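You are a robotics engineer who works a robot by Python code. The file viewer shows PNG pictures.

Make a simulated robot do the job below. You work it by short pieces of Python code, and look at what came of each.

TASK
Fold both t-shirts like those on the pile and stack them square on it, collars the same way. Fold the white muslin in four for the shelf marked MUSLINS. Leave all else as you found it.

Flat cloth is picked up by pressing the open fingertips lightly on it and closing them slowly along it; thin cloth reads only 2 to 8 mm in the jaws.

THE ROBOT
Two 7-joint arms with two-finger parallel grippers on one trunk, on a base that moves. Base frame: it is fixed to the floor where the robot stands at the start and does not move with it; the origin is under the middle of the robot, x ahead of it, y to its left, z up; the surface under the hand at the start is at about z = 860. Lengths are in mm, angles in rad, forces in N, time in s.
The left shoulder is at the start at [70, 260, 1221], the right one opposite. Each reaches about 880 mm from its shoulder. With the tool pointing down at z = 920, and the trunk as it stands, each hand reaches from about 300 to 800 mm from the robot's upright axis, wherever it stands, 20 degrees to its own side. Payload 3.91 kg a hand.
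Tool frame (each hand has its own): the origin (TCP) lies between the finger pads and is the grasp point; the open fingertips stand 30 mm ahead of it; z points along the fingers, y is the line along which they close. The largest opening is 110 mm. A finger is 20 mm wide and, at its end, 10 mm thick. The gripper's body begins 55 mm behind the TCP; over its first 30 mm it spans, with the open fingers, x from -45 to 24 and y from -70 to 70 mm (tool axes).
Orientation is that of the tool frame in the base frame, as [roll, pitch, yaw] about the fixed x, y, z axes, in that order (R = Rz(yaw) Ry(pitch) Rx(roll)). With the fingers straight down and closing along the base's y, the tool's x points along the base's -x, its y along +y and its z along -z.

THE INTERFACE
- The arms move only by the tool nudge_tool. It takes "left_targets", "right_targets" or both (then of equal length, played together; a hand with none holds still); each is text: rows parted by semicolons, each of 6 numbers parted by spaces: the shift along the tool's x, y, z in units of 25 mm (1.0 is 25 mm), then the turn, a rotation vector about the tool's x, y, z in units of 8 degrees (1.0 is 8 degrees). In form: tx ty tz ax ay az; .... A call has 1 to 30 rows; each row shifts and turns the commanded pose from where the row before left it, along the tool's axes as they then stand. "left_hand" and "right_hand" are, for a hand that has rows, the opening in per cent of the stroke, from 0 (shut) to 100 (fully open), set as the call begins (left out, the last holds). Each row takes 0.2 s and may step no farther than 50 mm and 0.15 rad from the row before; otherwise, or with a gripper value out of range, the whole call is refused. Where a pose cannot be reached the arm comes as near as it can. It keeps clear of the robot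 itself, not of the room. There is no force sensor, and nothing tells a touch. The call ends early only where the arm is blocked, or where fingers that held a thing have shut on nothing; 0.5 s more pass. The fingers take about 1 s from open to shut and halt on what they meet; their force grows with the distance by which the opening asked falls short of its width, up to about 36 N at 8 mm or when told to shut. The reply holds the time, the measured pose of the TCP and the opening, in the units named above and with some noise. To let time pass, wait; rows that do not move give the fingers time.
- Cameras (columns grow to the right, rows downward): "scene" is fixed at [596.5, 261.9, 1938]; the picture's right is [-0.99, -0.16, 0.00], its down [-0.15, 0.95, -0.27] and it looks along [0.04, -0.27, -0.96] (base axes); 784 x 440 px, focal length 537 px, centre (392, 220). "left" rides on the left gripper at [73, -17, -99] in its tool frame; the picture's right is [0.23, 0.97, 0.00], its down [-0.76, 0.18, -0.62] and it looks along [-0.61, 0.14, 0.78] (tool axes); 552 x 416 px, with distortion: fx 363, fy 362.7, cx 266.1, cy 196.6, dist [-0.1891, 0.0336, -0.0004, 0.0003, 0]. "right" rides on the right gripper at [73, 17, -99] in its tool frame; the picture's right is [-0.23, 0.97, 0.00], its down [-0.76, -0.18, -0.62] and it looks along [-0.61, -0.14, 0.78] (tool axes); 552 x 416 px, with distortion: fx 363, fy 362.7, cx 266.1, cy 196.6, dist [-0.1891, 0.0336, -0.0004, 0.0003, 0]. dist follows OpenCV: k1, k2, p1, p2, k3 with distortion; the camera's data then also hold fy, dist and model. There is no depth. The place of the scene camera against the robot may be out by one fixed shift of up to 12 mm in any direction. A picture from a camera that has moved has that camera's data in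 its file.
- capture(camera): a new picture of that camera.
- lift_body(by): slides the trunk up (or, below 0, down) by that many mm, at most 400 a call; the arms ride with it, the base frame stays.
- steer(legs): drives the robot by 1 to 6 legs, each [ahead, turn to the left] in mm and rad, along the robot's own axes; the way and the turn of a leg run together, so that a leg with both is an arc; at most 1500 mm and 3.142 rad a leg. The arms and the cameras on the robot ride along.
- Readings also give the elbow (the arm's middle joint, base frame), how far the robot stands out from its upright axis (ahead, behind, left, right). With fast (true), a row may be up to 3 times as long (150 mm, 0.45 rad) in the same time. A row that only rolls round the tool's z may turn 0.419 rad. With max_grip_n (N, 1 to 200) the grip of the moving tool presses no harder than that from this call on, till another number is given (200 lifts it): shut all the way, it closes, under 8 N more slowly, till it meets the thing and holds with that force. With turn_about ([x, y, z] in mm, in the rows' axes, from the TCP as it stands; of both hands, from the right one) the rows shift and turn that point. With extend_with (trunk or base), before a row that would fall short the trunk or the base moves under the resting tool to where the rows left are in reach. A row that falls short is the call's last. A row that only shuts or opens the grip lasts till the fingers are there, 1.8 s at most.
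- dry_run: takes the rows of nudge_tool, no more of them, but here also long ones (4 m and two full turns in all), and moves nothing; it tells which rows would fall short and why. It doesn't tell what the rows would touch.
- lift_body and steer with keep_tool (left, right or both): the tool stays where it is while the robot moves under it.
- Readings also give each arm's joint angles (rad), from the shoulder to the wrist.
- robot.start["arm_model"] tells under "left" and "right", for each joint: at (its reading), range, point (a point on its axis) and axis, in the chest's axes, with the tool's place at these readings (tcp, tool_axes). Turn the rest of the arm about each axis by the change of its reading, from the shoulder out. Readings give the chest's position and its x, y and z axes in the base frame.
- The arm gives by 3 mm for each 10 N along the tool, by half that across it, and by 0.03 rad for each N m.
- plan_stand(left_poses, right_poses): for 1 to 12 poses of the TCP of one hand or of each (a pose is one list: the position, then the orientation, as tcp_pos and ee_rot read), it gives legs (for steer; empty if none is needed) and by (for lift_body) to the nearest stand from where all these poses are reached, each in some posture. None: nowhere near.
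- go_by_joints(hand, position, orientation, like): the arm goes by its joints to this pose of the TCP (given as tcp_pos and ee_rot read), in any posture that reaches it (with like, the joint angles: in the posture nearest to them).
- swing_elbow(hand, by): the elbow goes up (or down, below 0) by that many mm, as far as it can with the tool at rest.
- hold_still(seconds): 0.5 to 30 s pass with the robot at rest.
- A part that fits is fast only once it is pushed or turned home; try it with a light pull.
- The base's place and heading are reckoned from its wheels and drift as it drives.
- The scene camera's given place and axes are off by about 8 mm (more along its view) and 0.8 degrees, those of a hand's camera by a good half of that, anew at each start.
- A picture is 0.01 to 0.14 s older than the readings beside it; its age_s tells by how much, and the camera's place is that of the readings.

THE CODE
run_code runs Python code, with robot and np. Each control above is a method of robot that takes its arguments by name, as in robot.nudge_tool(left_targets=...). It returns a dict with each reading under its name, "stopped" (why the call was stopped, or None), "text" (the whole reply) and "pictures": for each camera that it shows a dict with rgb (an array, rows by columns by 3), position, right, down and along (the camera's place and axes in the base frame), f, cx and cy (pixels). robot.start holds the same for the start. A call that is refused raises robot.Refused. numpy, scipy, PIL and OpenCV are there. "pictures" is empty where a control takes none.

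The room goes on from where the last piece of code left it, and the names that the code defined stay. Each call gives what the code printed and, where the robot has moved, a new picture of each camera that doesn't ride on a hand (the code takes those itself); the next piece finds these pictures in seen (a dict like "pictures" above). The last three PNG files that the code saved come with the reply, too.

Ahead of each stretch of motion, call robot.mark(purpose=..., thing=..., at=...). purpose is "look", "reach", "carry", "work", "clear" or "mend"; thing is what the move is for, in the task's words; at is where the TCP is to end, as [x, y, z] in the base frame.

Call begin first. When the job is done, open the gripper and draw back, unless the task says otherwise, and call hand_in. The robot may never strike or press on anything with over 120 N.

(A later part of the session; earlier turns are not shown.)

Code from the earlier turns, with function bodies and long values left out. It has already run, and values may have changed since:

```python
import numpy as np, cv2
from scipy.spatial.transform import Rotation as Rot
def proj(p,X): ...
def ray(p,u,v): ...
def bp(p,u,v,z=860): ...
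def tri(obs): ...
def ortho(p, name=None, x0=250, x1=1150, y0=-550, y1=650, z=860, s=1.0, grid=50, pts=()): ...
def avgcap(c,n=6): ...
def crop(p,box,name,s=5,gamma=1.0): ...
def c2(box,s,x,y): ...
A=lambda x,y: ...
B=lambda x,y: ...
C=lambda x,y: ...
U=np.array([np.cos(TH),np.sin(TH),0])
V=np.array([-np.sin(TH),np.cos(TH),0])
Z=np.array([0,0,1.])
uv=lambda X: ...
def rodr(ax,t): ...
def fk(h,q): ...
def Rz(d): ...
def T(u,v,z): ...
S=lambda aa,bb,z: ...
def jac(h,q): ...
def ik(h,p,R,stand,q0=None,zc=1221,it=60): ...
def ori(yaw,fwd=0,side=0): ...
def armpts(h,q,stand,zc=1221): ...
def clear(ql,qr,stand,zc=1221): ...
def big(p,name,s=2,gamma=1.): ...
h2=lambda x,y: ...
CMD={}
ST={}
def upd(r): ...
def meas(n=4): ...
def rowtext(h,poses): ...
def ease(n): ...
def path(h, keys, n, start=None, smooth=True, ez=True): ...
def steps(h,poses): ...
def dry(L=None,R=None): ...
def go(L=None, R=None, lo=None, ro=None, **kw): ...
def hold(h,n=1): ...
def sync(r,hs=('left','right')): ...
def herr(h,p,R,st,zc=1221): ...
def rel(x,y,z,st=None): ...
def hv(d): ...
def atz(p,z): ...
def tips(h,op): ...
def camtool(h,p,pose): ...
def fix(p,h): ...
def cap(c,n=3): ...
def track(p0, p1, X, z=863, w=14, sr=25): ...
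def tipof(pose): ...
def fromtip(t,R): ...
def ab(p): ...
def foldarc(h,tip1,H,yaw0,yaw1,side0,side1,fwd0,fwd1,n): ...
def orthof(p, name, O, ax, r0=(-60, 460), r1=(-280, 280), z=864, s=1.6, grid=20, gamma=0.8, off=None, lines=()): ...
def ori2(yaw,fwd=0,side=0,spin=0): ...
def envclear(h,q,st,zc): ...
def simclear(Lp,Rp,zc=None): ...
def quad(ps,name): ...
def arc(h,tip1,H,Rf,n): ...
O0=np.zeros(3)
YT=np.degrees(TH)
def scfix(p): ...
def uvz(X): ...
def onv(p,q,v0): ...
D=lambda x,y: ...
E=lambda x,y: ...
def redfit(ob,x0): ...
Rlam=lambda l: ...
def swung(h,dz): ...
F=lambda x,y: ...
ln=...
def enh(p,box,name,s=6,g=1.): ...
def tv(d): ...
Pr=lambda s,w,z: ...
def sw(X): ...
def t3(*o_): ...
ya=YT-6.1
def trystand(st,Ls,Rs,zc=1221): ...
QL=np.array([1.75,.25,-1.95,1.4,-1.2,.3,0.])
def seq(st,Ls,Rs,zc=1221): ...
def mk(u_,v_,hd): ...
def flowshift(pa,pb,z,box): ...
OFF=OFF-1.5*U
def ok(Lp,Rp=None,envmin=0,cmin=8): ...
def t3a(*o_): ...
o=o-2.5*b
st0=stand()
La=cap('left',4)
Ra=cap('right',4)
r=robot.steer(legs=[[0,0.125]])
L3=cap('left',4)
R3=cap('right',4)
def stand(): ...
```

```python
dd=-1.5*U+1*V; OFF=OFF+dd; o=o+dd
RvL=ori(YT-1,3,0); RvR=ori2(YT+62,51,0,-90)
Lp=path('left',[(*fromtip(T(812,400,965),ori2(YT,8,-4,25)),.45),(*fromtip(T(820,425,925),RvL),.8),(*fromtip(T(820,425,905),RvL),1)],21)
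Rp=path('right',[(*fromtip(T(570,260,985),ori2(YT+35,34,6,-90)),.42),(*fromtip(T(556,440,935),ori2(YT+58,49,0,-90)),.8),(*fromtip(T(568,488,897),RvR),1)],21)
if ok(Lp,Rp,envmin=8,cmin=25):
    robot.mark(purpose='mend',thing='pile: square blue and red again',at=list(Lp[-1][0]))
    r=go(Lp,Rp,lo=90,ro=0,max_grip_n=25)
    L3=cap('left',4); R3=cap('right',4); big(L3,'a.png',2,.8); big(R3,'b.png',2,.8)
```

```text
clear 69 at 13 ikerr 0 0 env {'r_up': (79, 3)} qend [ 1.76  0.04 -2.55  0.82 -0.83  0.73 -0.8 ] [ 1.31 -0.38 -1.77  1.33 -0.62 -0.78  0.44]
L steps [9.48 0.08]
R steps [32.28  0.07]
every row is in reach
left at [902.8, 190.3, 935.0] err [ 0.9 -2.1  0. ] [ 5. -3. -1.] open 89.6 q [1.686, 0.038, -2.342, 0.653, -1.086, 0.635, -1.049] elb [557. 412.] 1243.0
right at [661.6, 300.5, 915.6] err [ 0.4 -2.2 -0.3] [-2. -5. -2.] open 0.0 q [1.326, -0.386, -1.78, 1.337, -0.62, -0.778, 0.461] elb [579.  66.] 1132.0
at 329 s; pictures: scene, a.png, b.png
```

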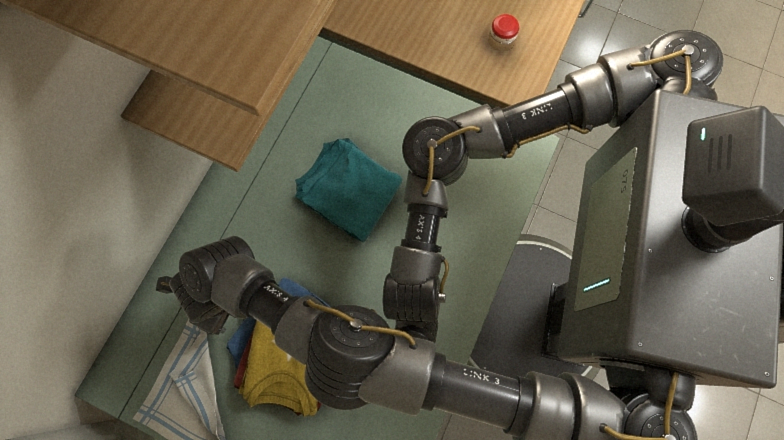

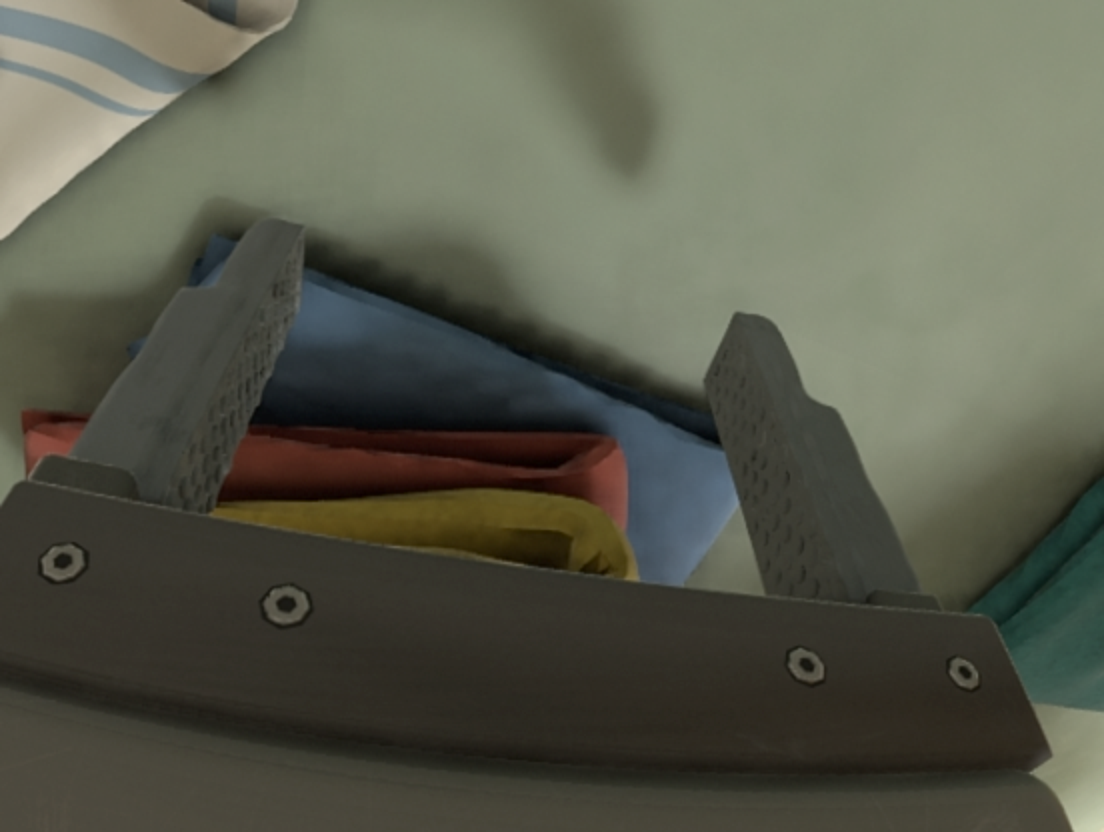

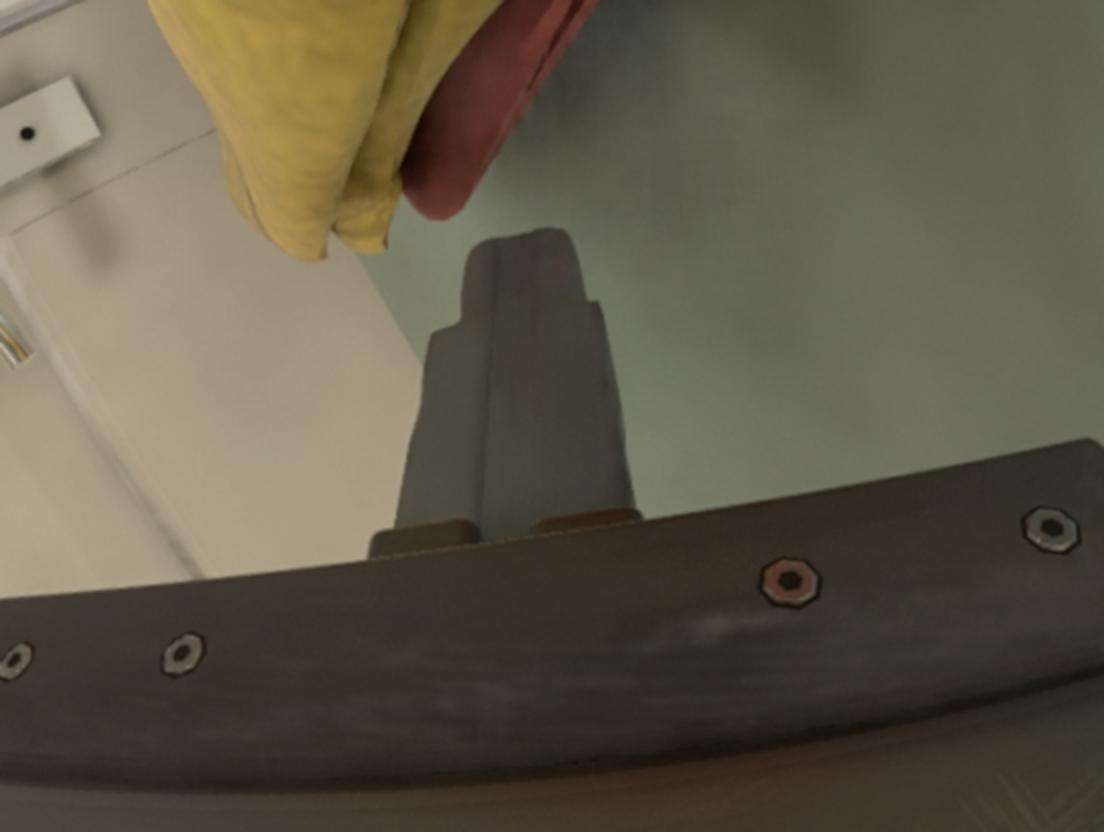

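```python
for q,z in [((215,237),862),((215,237),868),((310,268),868),((310,280),876),((560,372),876),((720,412),862),((722,445),876),((25,412),882),((300,428),882),((612,437),882),((300,440),894),((565,472),894),((480,490),902)]:
    print(q,z,uvz(bp(L3,*h2(*q),z)))
for q,z in [((452,218),888),((490,160),886),((540,90),884),((597,3),882),((597,3),886)]:
    print('R',q,z,uvz(bp(R3,*h2(*q),z)))
print(uvz(tipof(CMD['right'])))
```

```text
(215, 237) 862 [804. 505. 862.]
(215, 237) 868 [807. 503. 868.]
(310, 268) 868 [803. 477. 868.]
(310, 280) 876 [803. 475. 876.]
(560, 372) 876 [789. 405. 876.]
(720, 412) 862 [775. 350. 862.]
(722, 445) 876 [773. 352. 876.]
(25, 412) 882 [746. 562. 882.]
(300, 428) 882 [759. 474. 882.]
(612, 437) 882 [774. 387. 882.]
(300, 440) 894 [765. 471. 894.]
(565, 472) 894 [769. 400. 894.]
(480, 490) 902 [765. 422. 902.]
R (452, 218) 888 [589. 522. 888.]
R (490, 160) 886 [594. 495. 886.]
R (540, 90) 884 [599. 469. 884.]
R (597, 3) 882 [604. 447. 882.]
R (597, 3) 886 [603. 443. 886.]
[568. 488. 897.]
at 329 s; pictures: none, as the robot has not moved
```

```python
Lp=path('left',[(*fromtip(T(819,426,870),RvL),5),(*fromtip(T(812,429,866),RvL),7.5),(*fromtip(T(792,440,866),RvL),13),(*fromtip(T(777,449,866),RvL),18)],18,ez=False)
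Rp=path('right',[(*fromtip(T(577,494,882),RvR),5),(*fromtip(T(581,494,882),RvR),7.5),(*fromtip(T(584,491,882),RvR),13),(*fromtip(T(586,488,882),RvR),18)],18,ez=False)
if ok(Lp,Rp,envmin=8,cmin=25):
    robot.mark(purpose='mend',thing='pile: square blue and red again',at=list(Lp[-1][0]))
    r=go(Lp,Rp)
    L3=cap('left',4); R3=cap('right',4); big(L3,'a.png',2,.8); big(R3,'b.png',2,.8)
    Sc=cap('scene',5); orthof(Sc,'c.png',O0,U,r0=(560,840),r1=(300,620),z=894,s=3,lines=ln)
```

```text
clear 83 at 4 ikerr 0 0 env {} qend [ 1.68  0.25 -2.2   0.99 -1.05  0.37 -0.97] [ 1.25 -0.36 -1.74  1.27 -0.55 -0.76  0.3 ]
L steps [10.04  0.  ]
R steps [5.44 0.  ]
every row is in reach
left at [869.4, 222.0, 896.5] err [ 2.6 -5.   0.5] [-2. -1. 17.] open 90.2 q [1.655, 0.241, -2.143, 0.955, -1.1, 0.349, -0.993] elb [537. 481.] 1235.0
right at [674.2, 299.1, 900.8] err [-4.3  1.2 -0.1] [ 4.  3. 19.] open 0.0 q [1.274, -0.36, -1.772, 1.288, -0.543, -0.735, 0.333] elb [580.  57.] 1115.0
at 333 s; pictures: scene, a.png, b.png, c.png
```

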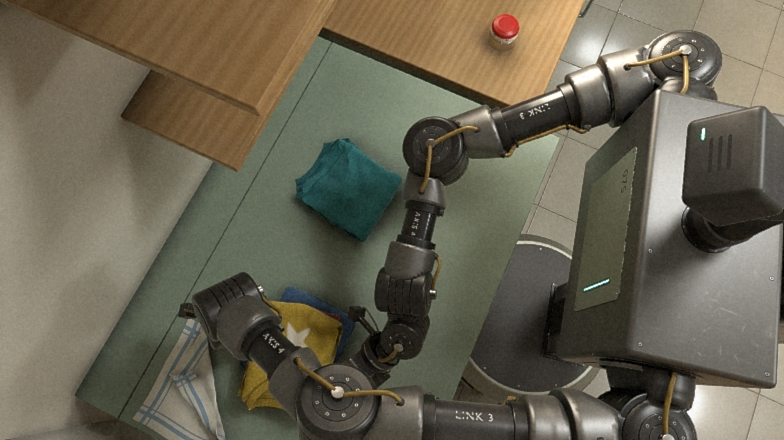

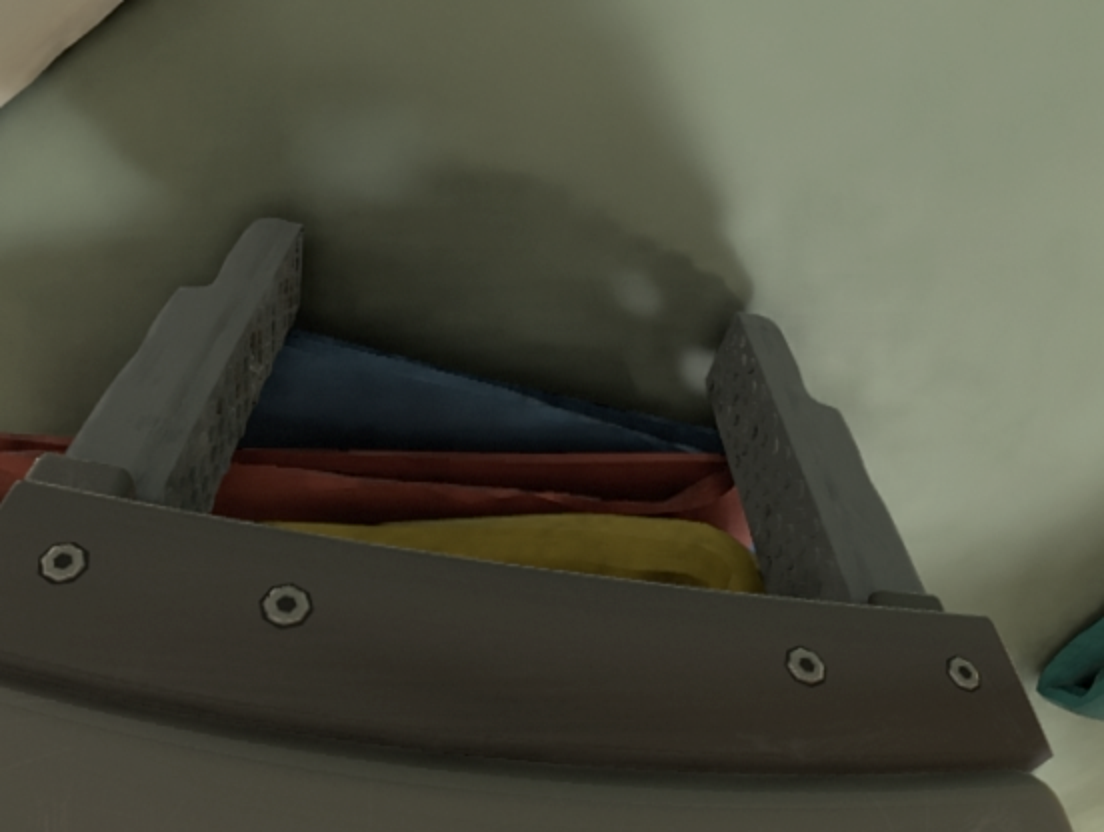

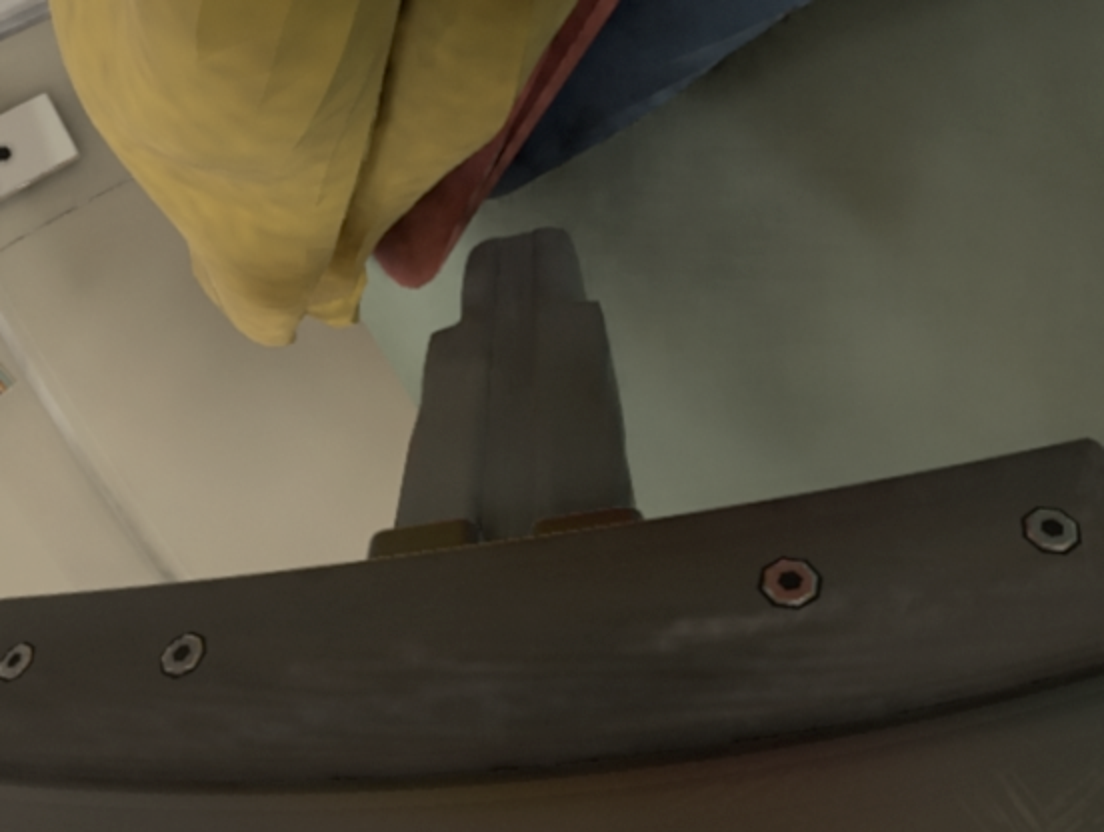

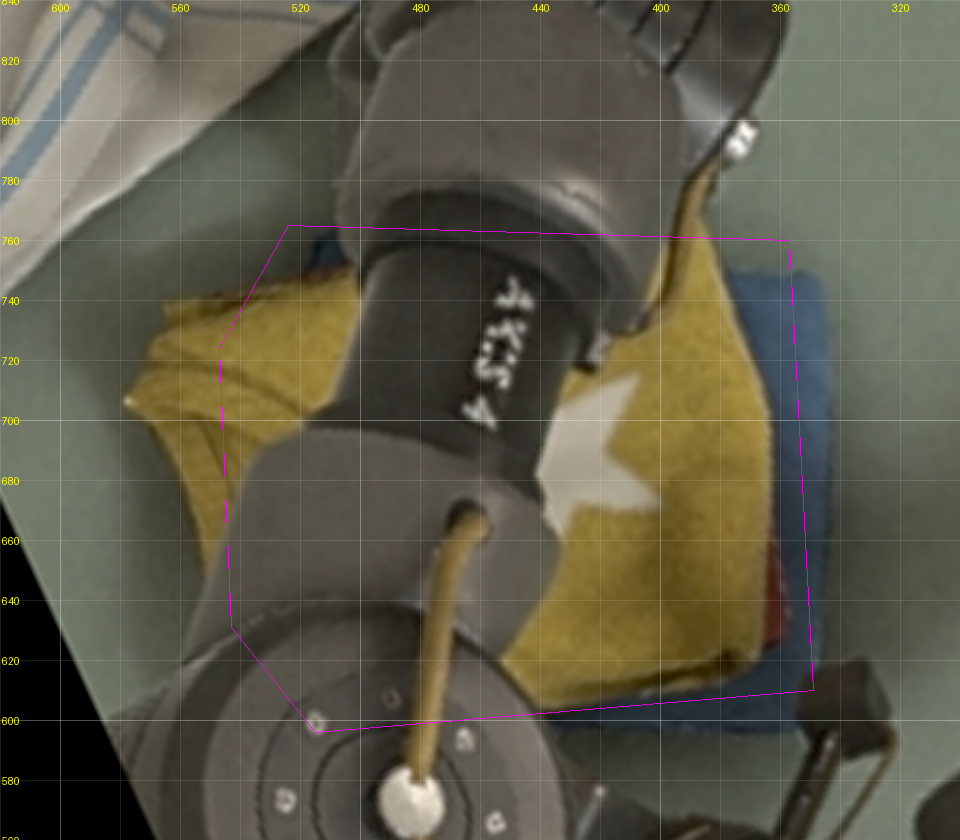

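```python
for h in ('left','right'):
    P_=np.array(ST[h+'_tcp_pos']); R_=Rot.from_euler('xyz',ST[h+'_ee_rot']).as_matrix(); print(h,(np.array([U,V,Z])@(P_+30*R_[:,2])).round(1),(np.array([U,V,Z])@tipof(CMD[h])).round(1))
for q,z in [((295,333),868),((295,337),876),((560,405),876),((720,452),876),((720,428),862),((0,435),882),((250,448),882),((720,453),882),((260,466),894),((665,505),894)]:
    print(q,z,uvz(bp(L3,*h2(*q),z)))
for q,z in [((425,286),888),((455,240),886),((520,150),884),((615,10),882),((495,197),862),((700,77),862),((810,3),862)]:
    print('R',q,z,uvz(bp(R3,*h2(*q),z)))
orthof(Sc,'c.png',O0,U,r0=(560,840),r1=(300,620),z=874,s=3.4,gamma=.6)
```

```text
left [780.9 444.9 866.5] [777. 449. 866.]
right [581.  488.2 881.9] [586. 488. 882.]
(295, 333) 868 [765. 491. 868.]
(295, 337) 876 [769. 490. 876.]
(560, 405) 876 [764. 432. 876.]
(720, 452) 876 [759. 392. 876.]
(720, 428) 862 [756. 387. 862.]
(0, 435) 882 [731. 561. 882.]
(250, 448) 882 [742. 497. 882.]
(720, 453) 882 [763. 395. 882.]
(260, 466) 894 [749. 492. 894.]
(665, 505) 894 [756. 408. 894.]
R (425, 286) 888 [589. 524. 888.]
R (455, 240) 886 [595. 500. 886.]
R (520, 150) 884 [602. 463. 884.]
R (615, 10) 882 [610. 431. 882.]
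R (495, 197) 862 [599. 520. 862.]
R (700, 77) 862 [598. 443. 862.]
R (810, 3) 862 [600. 419. 862.]
at 333 s; pictures: c.png
```

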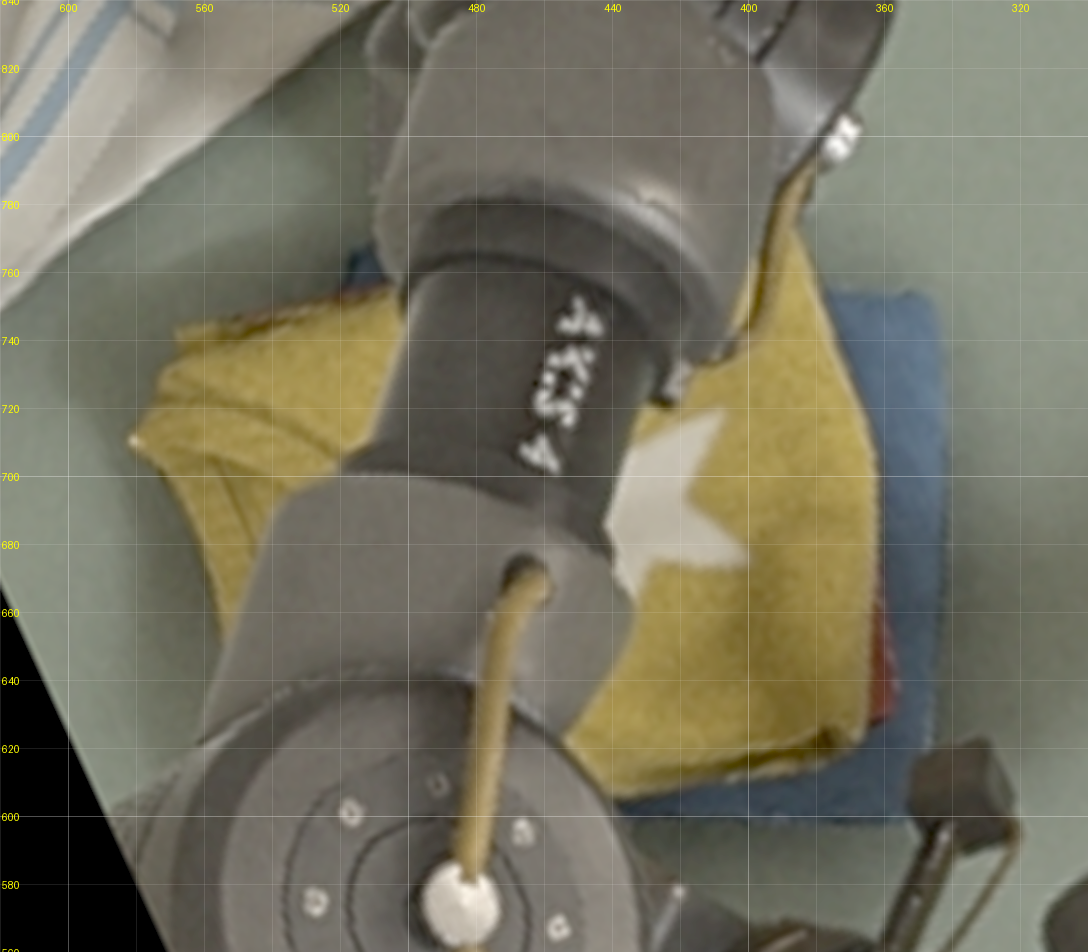

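```python
Rv2=ori(YT+11,3,0)
Lp=path('left',[(*fromtip(T(789,447,872),RvL),2.5),(*fromtip(T(786,470,886),ori(YT+6,3,0)),6),(*fromtip(T(770,493,884.5),Rv2),9.5),(*fromtip(T(760,491,884.5),Rv2),13)],13,ez=False)
Rp=path('right',[(*fromtip(T(581,488,882),RvR),2.5),(*fromtip(T(581,486,882),RvR),9.5),(*fromtip(T(582,486,882),RvR),13)],13,ez=False)
if ok(Lp,Rp,envmin=8,cmin=25):
    robot.mark(purpose='mend',thing='pile: square red on blue',at=list(Lp[-1][0]))
    r=go(Lp,Rp)
    L3=cap('left',4); R3=cap('right',4); quad([L3,R3],'a.png')
```

```text
clear 122 at 12 ikerr 0 0 env {} qend [ 1.69  0.36 -2.1   1.04 -1.15  0.3  -0.86] [ 1.27 -0.36 -1.77  1.29 -0.55 -0.76  0.35]
L steps [10.1   0.04]
R steps [2.63 0.  ]
every row is in reach
left at [863.6, 269.3, 914.8] err [ 2.1 -2.4  0.3] [-0. -7.  7.] open 89.8 q [1.684, 0.358, -2.089, 1.035, -1.157, 0.293, -0.859] elb [517. 520.] 1247.0
right at [671.5, 296.1, 900.5] err [-2.6 -1.  -0.4] [ 0.  3. 10.] open 0.0 q [1.271, -0.356, -1.768, 1.306, -0.553, -0.757, 0.342] elb [581.  56.] 1113.0
at 337 s; pictures: scene, a.png
```

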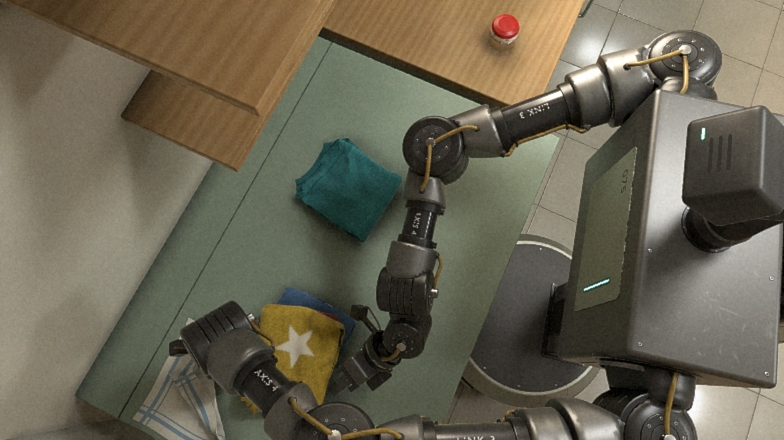

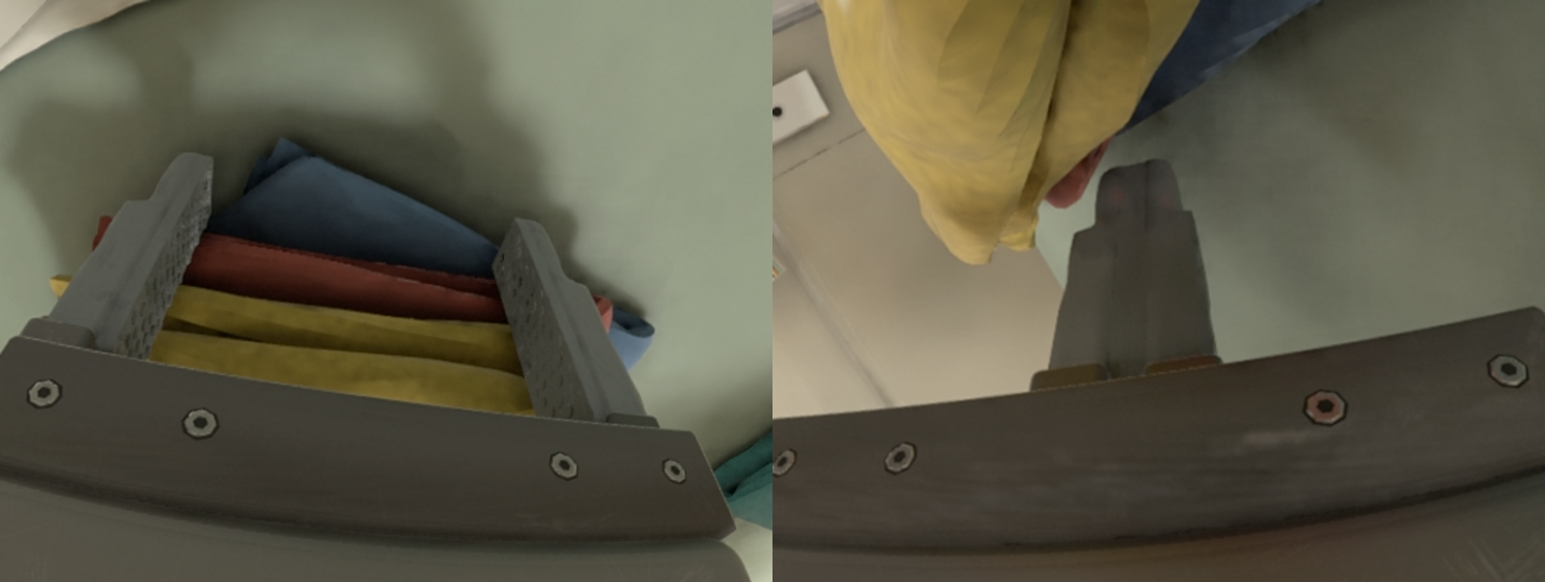

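```python
L3=cap('left',6); big(L3,'a.png',2,.8)
Sc=cap('scene',6); orthof(Sc,'c.png',O0,U,r0=(560,840),r1=(300,620),z=884,s=3.4,gamma=.6)
for q,z in [((103,216),881),((282,138),861),((612,305),890),((600,296),882),((655,330),870),((642,318),862)]:
    print(q,z,(np.array([U,V,Z])@bp(L3,q[0]/1.4,q[1]/1.4,z)).round(1))
```

```text
(103, 216) 881 [726.5 566.3 881. ]
(282, 138) 861 [766.2 519.6 861. ]
(612, 305) 890 [768.5 396.2 890. ]
(600, 296) 882 [766.1 396.1 882. ]
(655, 330) 870 [756.2 349.  870. ]
(642, 318) 862 [755.2 351.6 862. ]
at 337 s; pictures: a.png, c.png
```

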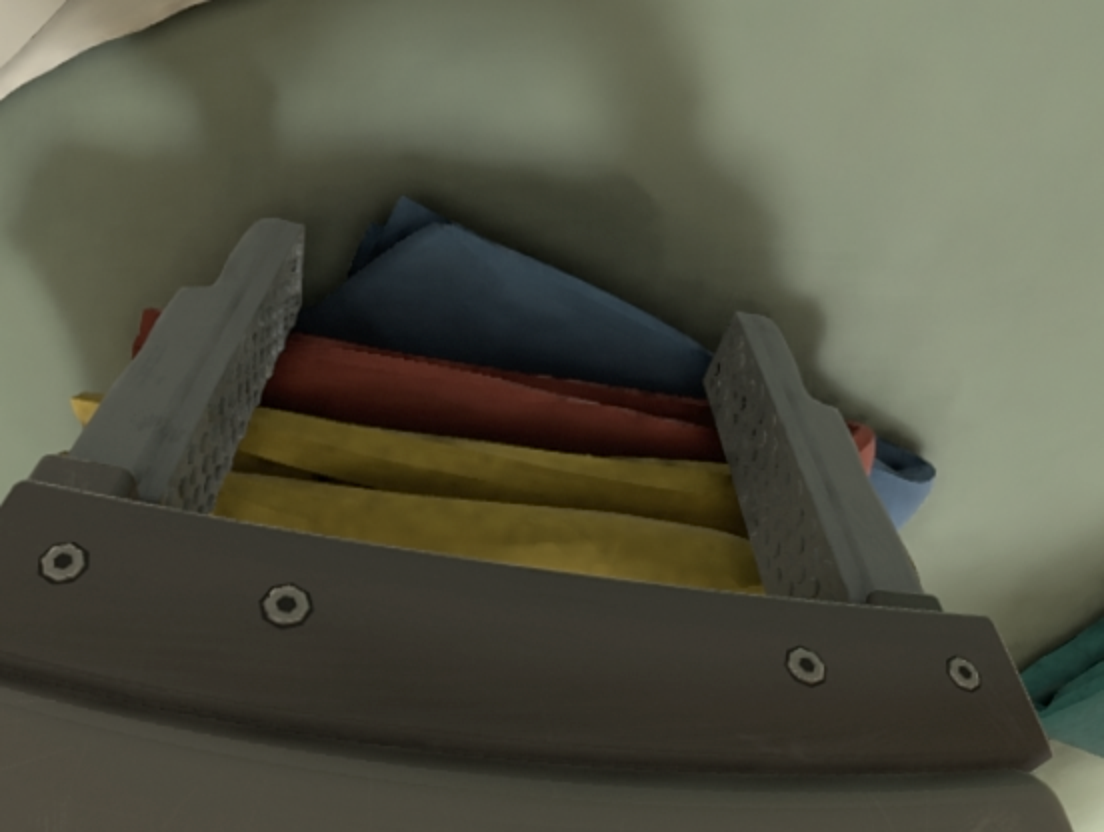

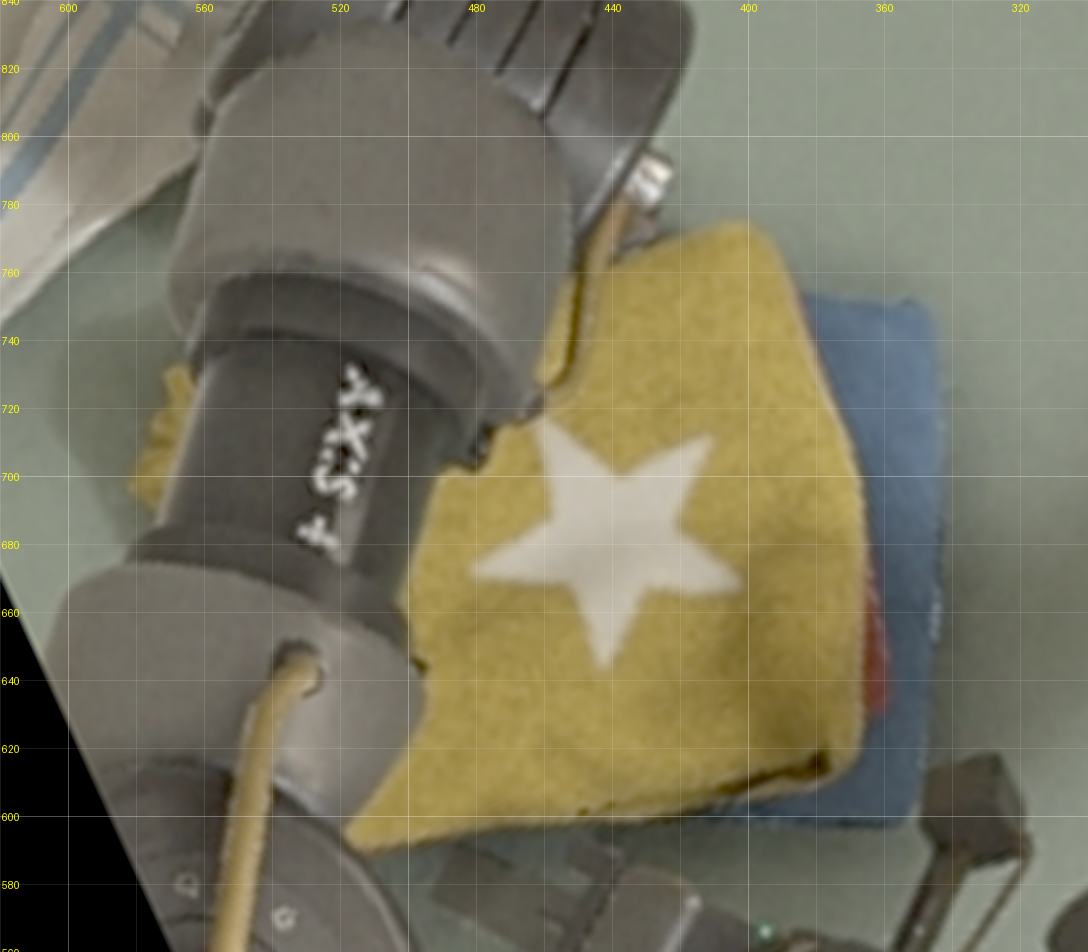

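```python
c0=T(669,463,0); c1=T(680,440,0); tl=tipof(CMD['left']); tr=tipof(CMD['right']); Rl=CMD['left'][1]
tl=tl-1.0*tv(11)
Lp=[];Rp=[]
for s_,dz in [(0,1.5),(0,4)]+[(x,5) for x in ease(10)]+[(1,2),(1,-.5)]:
    M=Rz(-15*s_); c_=c0+(c1-c0)*s_
    Lp.append(fromtip(c_+M@(tl-c0)+Z*dz,M@Rl)); Rp.append(fromtip(c_+M@(tr-c0)+Z*dz,Rz(-5*s_)@RvR))
print(uvz(tipof(Lp[-1])),uvz(tipof(Rp[-1])))
if ok(Lp,Rp,envmin=8,cmin=25):
    robot.mark(purpose='mend',thing='pile: square red on blue',at=list(Lp[-1][0]))
    r=go(Lp,Rp)
    L3=cap('left',4); R3=cap('right',4); quad([L3,R3],'a.png')
    Sc=cap('scene',6); orthof(Sc,'c.png',O0,U,r0=(560,840),r1=(300,620),z=894,s=3.4,gamma=.6,lines=ln)
```

```text
[774. 444. 884.] [602. 485. 882.]
clear 106 at 11 ikerr 0 0 env {} qend [ 1.69  0.27 -2.13  1.02 -1.12  0.34 -1.04] [ 1.26 -0.37 -1.75  1.24 -0.58 -0.8   0.38]
L steps [6.24 0.03]
R steps [3.   0.01]
every row is in reach
left at [863.0, 219.7, 914.3] err [ 0.3 -2.9  0.3] [2. 1. 2.] open 89.6 q [1.689, 0.26, -2.122, 1.014, -1.129, 0.34, -1.038] elb [534. 487.] 1249.0
right at [690.7, 289.2, 901.8] err [-0.9 -2.8  1.4] [2. 0. 5.] open 0.0 q [1.258, -0.363, -1.74, 1.258, -0.578, -0.803, 0.372] elb [577.  58.] 1111.0
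at 340 s; pictures: scene, a.png, c.png
```

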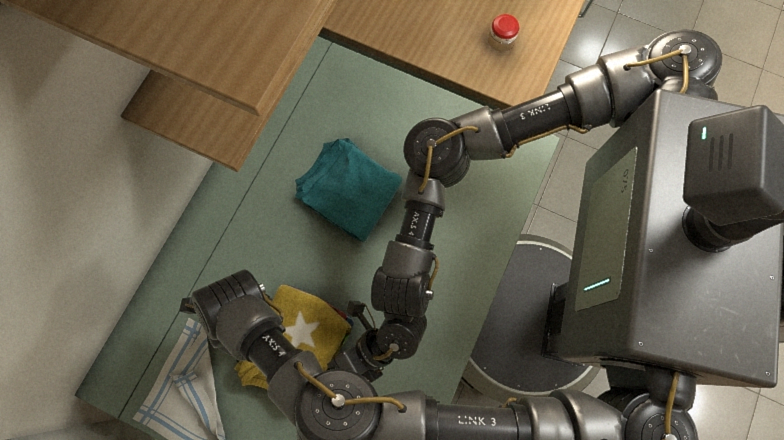

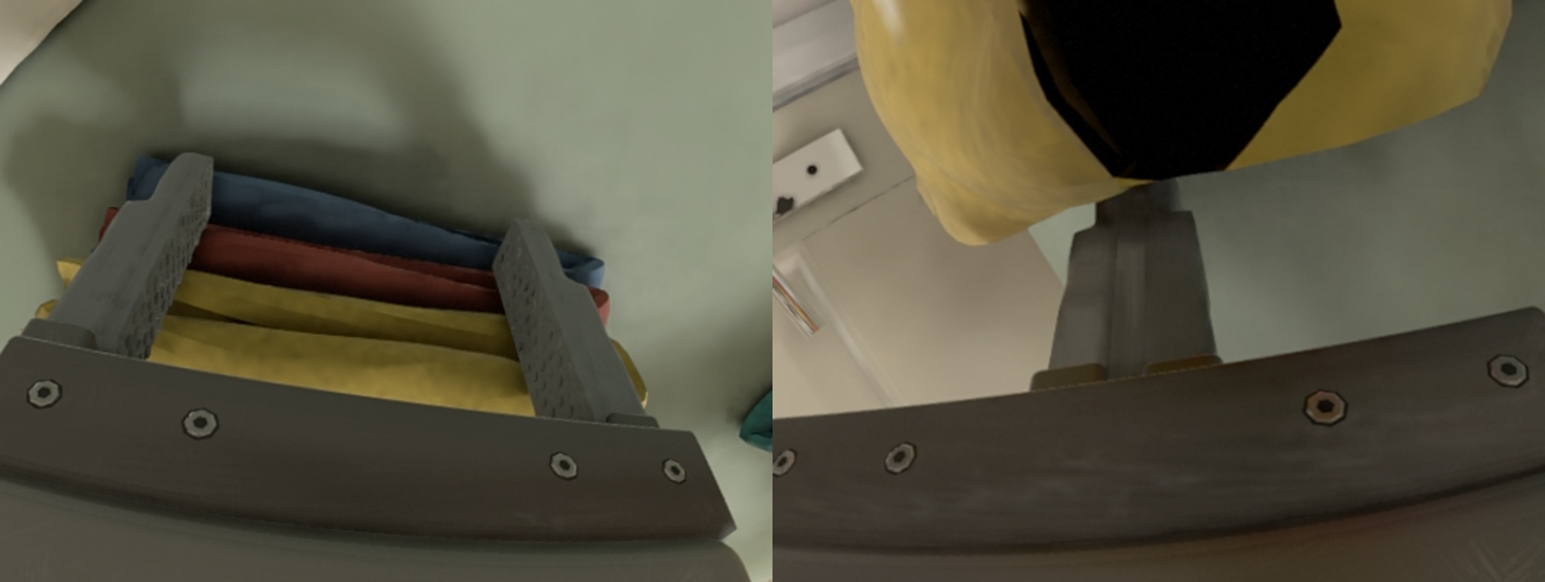

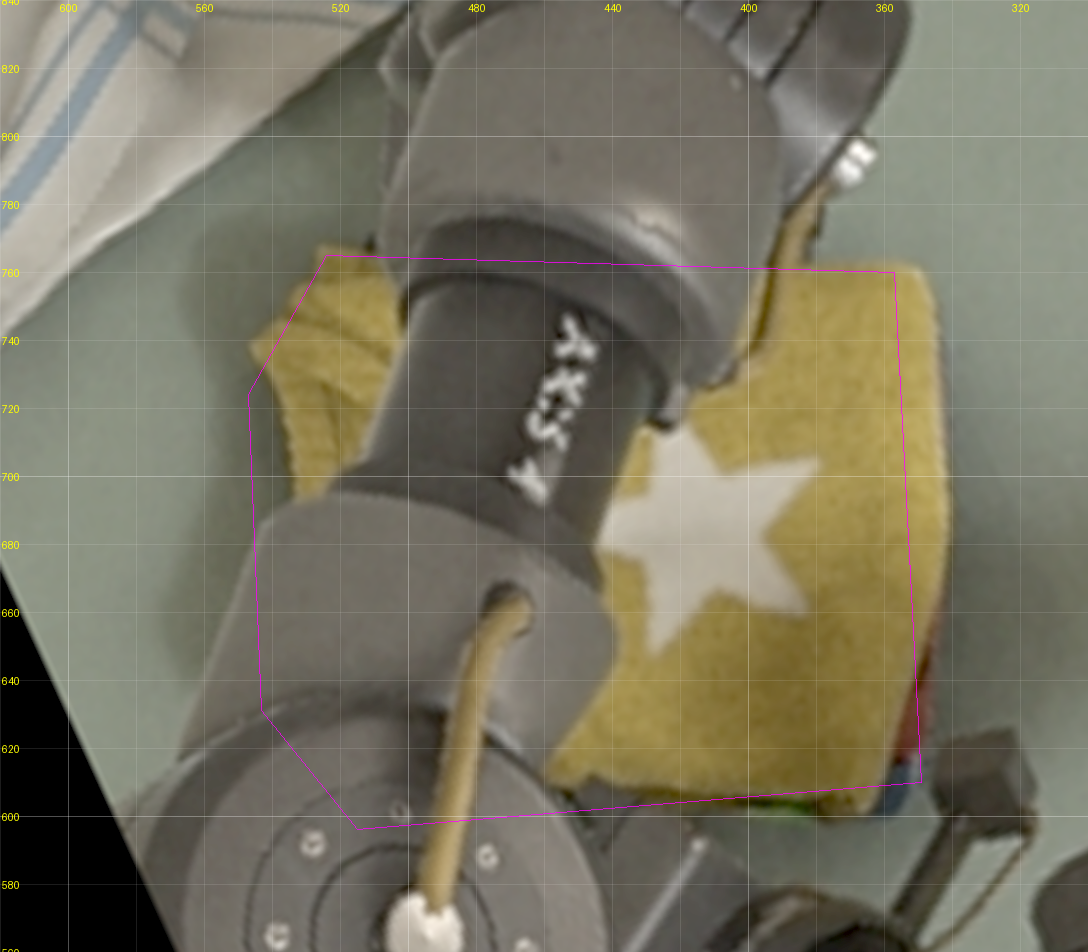

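```python
tl=tipof(CMD['left']); tr=tipof(CMD['right']); Rl=CMD['left'][1]; Rr=CMD['right'][1]
Rg=ori2(ya,10,0,90)
Lp=path('left',[(*fromtip(tl+U*12+Z*2,Rl),2.5),(*fromtip(tl+U*20+Z*55,ori(YT,4,0)),6.5),(*fromtip(T(750,340,990),ori2(ya,8,-3,30)),13),(*fromtip(T(690,190,975),ori2(ya,9,-2,72)),20),(*fromtip(S(181,2,922),Rg),26)],26,ez=False)
Rp=path('right',[(*fromtip(tr-U*12-V*2,Rr),2.5),(*fromtip(T(552,440,915),ori2(YT+54,49,0,-90)),6),(*fromtip(T(530,200,985),ori2(YT+30,28,10,-90)),14),(*fromtip(T(540,-90,1010),ori2(YT,0,14,-80)),23),(*fromtip(T(540,-110,1010),ori2(YT,0,14,-80)),26)],26,ez=False)
if ok(Lp,Rp,envmin=8,cmin=25):
    robot.mark(purpose='reach',thing='folded teal t-shirt',at=list(Lp[-1][0]))
    r=go(Lp,Rp)
    L3=cap('left',4); R3=cap('right',4); big(L3,'a.png',2,.8); big(R3,'b.png',2,.8)
    Sc=cap('scene',6); orthof(Sc,'c.png',O0,U,r0=(560,840),r1=(300,620),z=910,s=3.4,gamma=.7,lines=ln)
```

```text
clear 97 at 7 ikerr 0 43 env {'l_low': (80, 14), 'r_up': (65, 15)} qend [ 1.62 -0.09 -1.66  1.59 -1.43 -0.12  1.36] [ 2.46  0.78 -2.55  2.49 -0.7   0.2   1.54]
L steps [25.82  0.1 ]
R steps [39.23  0.06]
right hand would fall short: row 17, 18, 19, 20, 21, 22, 24, 25 (row 17: joint 4 at its end (1 is at the shoulder); short by 27.0 mm and 0.035 rad; the last pose is in reach with the trunk moved by -150.0 mm; with extend_with the robot looks for a place from which the rows are in reach)
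at 340 s; pictures: scene
```

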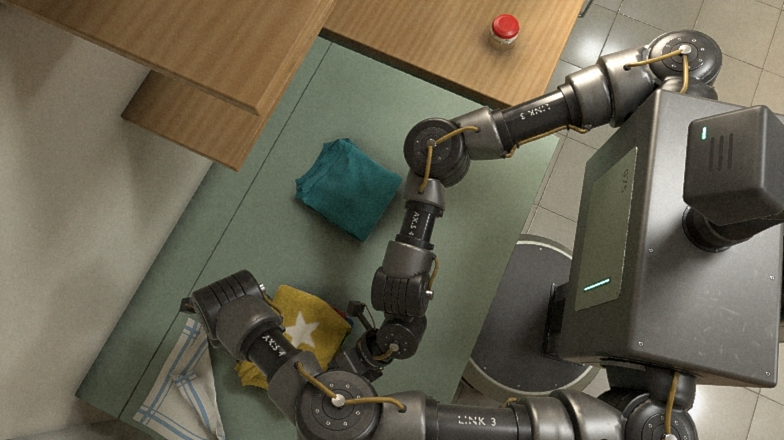

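```python
Rp=path('right',[(*fromtip(tr-U*12-V*2,Rr),2.5),(*fromtip(T(552,440,915),ori2(YT+54,49,0,-90)),6),(*fromtip(T(560,200,975),ori2(YT+30,24,10,-90)),14),(*fromtip(T(595,-80,990),ori2(YT,0,10,-80)),23),(*fromtip(T(598,-105,990),ori2(YT,0,10,-80)),26)],26,ez=False)
if ok(Lp,Rp,envmin=8,cmin=25):
    robot.mark(purpose='reach',thing='folded teal t-shirt',at=list(Lp[-1][0]))
    r=go(Lp,Rp)
    L3=cap('left',4); R3=cap('right',4); big(L3,'a.png',2,.8); big(R3,'b.png',2,.8)
    Sc=cap('scene',6); orthof(Sc,'c.png',O0,U,r0=(560,840),r1=(300,620),z=910,s=3.4,gamma=.7,lines=ln)
```

```text
clear 103 at 7 ikerr 0 0 env {'l_low': (80, 14)} qend [ 1.62 -0.09 -1.66  1.59 -1.43 -0.12  1.36] [ 1.95  0.9  -1.82  2.45 -1.25  0.15  1.6 ]
L steps [25.82  0.1 ]
R steps [37.13  0.07]
every row is in reach
left at [665.8, -60.3, 950.7] err [ 1.1 -2.9 -0.8] [3. 3. 5.] open 89.6 q [1.772, -0.129, -1.88, 1.62, -1.204, 0.012, 1.438] elb [559. 340.] 1286.0
right at [547.8, -267.8, 1018.8] err [ 0.5 -2.7 -0.7] [-3. -2. -1.] open 0.0 q [1.944, 0.911, -1.815, 2.452, -1.258, 0.152, 1.592] elb [ 588. -393.] 1307.0
at 346 s; pictures: scene, a.png, b.png, c.png
```

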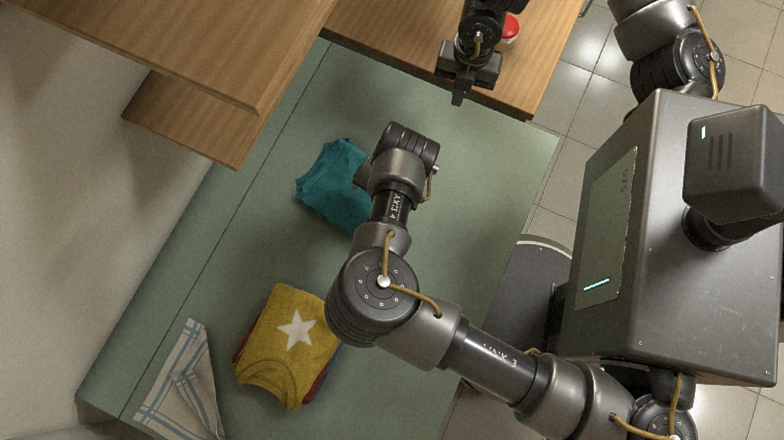

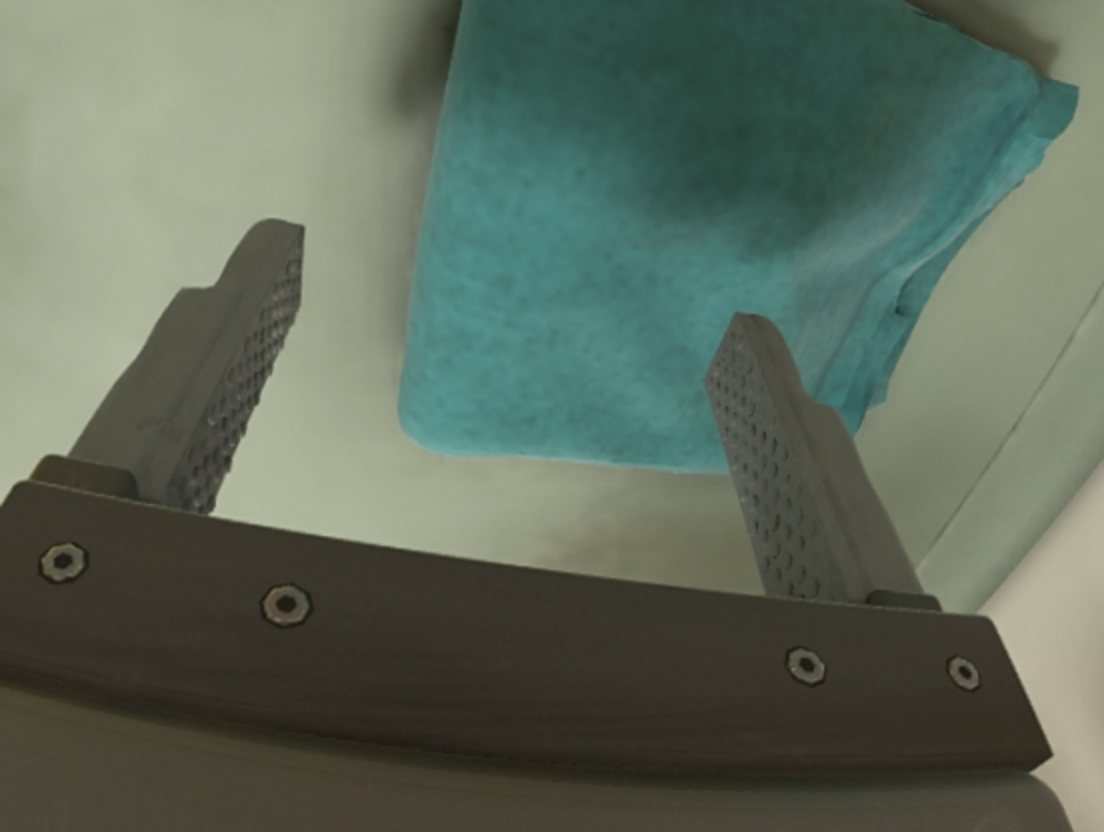

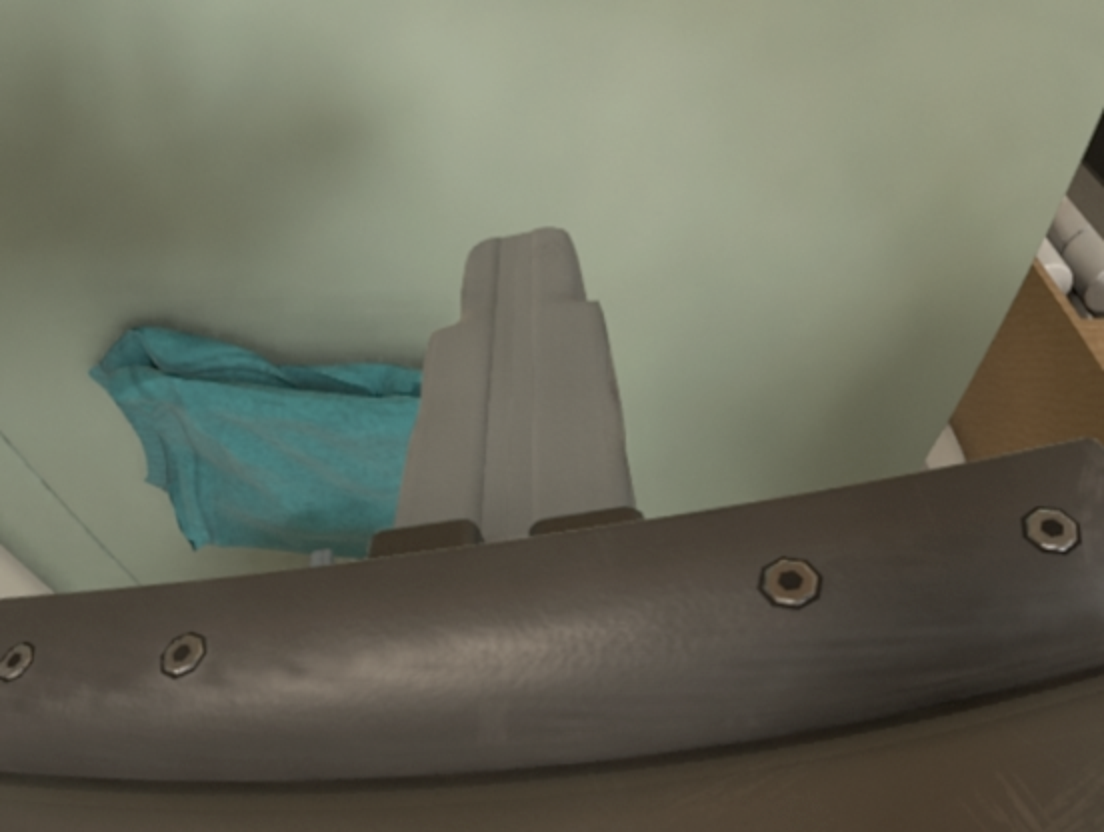

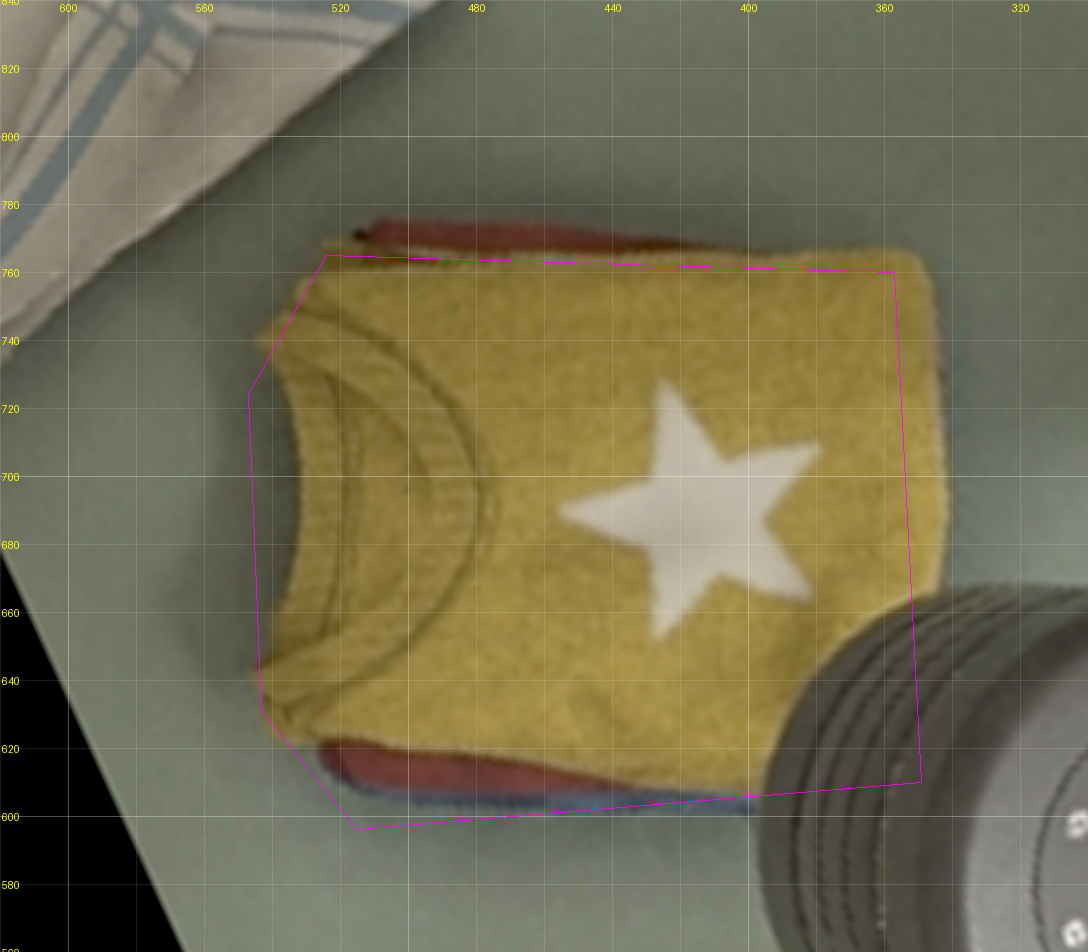

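```python
for h in ('left','right'): CMD[h]=(CMD[h][0]+np.array([.7,-2.6,-.2]),CMD[h][1])
for q in [(400,400),(412,290),(432,170),(462,5),(440,452),(720,472)]:
    print(q,[ab(bp(L3,*h2(*q),z)) for z in (872,880,888)])
print(ab(tipof(CMD['left'])))
```

```text
(400, 400) [array([167.7, -70.1, 872. ]), array([166.6, -63.3, 880. ]), array([165.6, -56.5, 888. ])]
(412, 290) [array([166.1, -29. , 872. ]), array([165.1, -24.1, 880. ]), array([164.1, -19.2, 888. ])]
(432, 170) [array([166.1,   7.6, 872. ]), array([165.1,  10.8, 880. ]), array([164.1,  14.1, 888. ])]
(462, 5) [array([166. ,  49.3, 872. ]), array([165. ,  50.7, 880. ]), array([164.1,  52.1, 888. ])]
(440, 452) [array([183.9, -92.1, 872. ]), array([182.1, -84.3, 880. ]), array([180.4, -76.6, 888. ])]
(720, 472) [array([294.3, -95.8, 872. ]), array([287.5, -87.9, 880. ]), array([280.7, -79.9, 888. ])]
[182.6  -0.2 921.8]
at 346 s; pictures: none, as the robot has not moved
```

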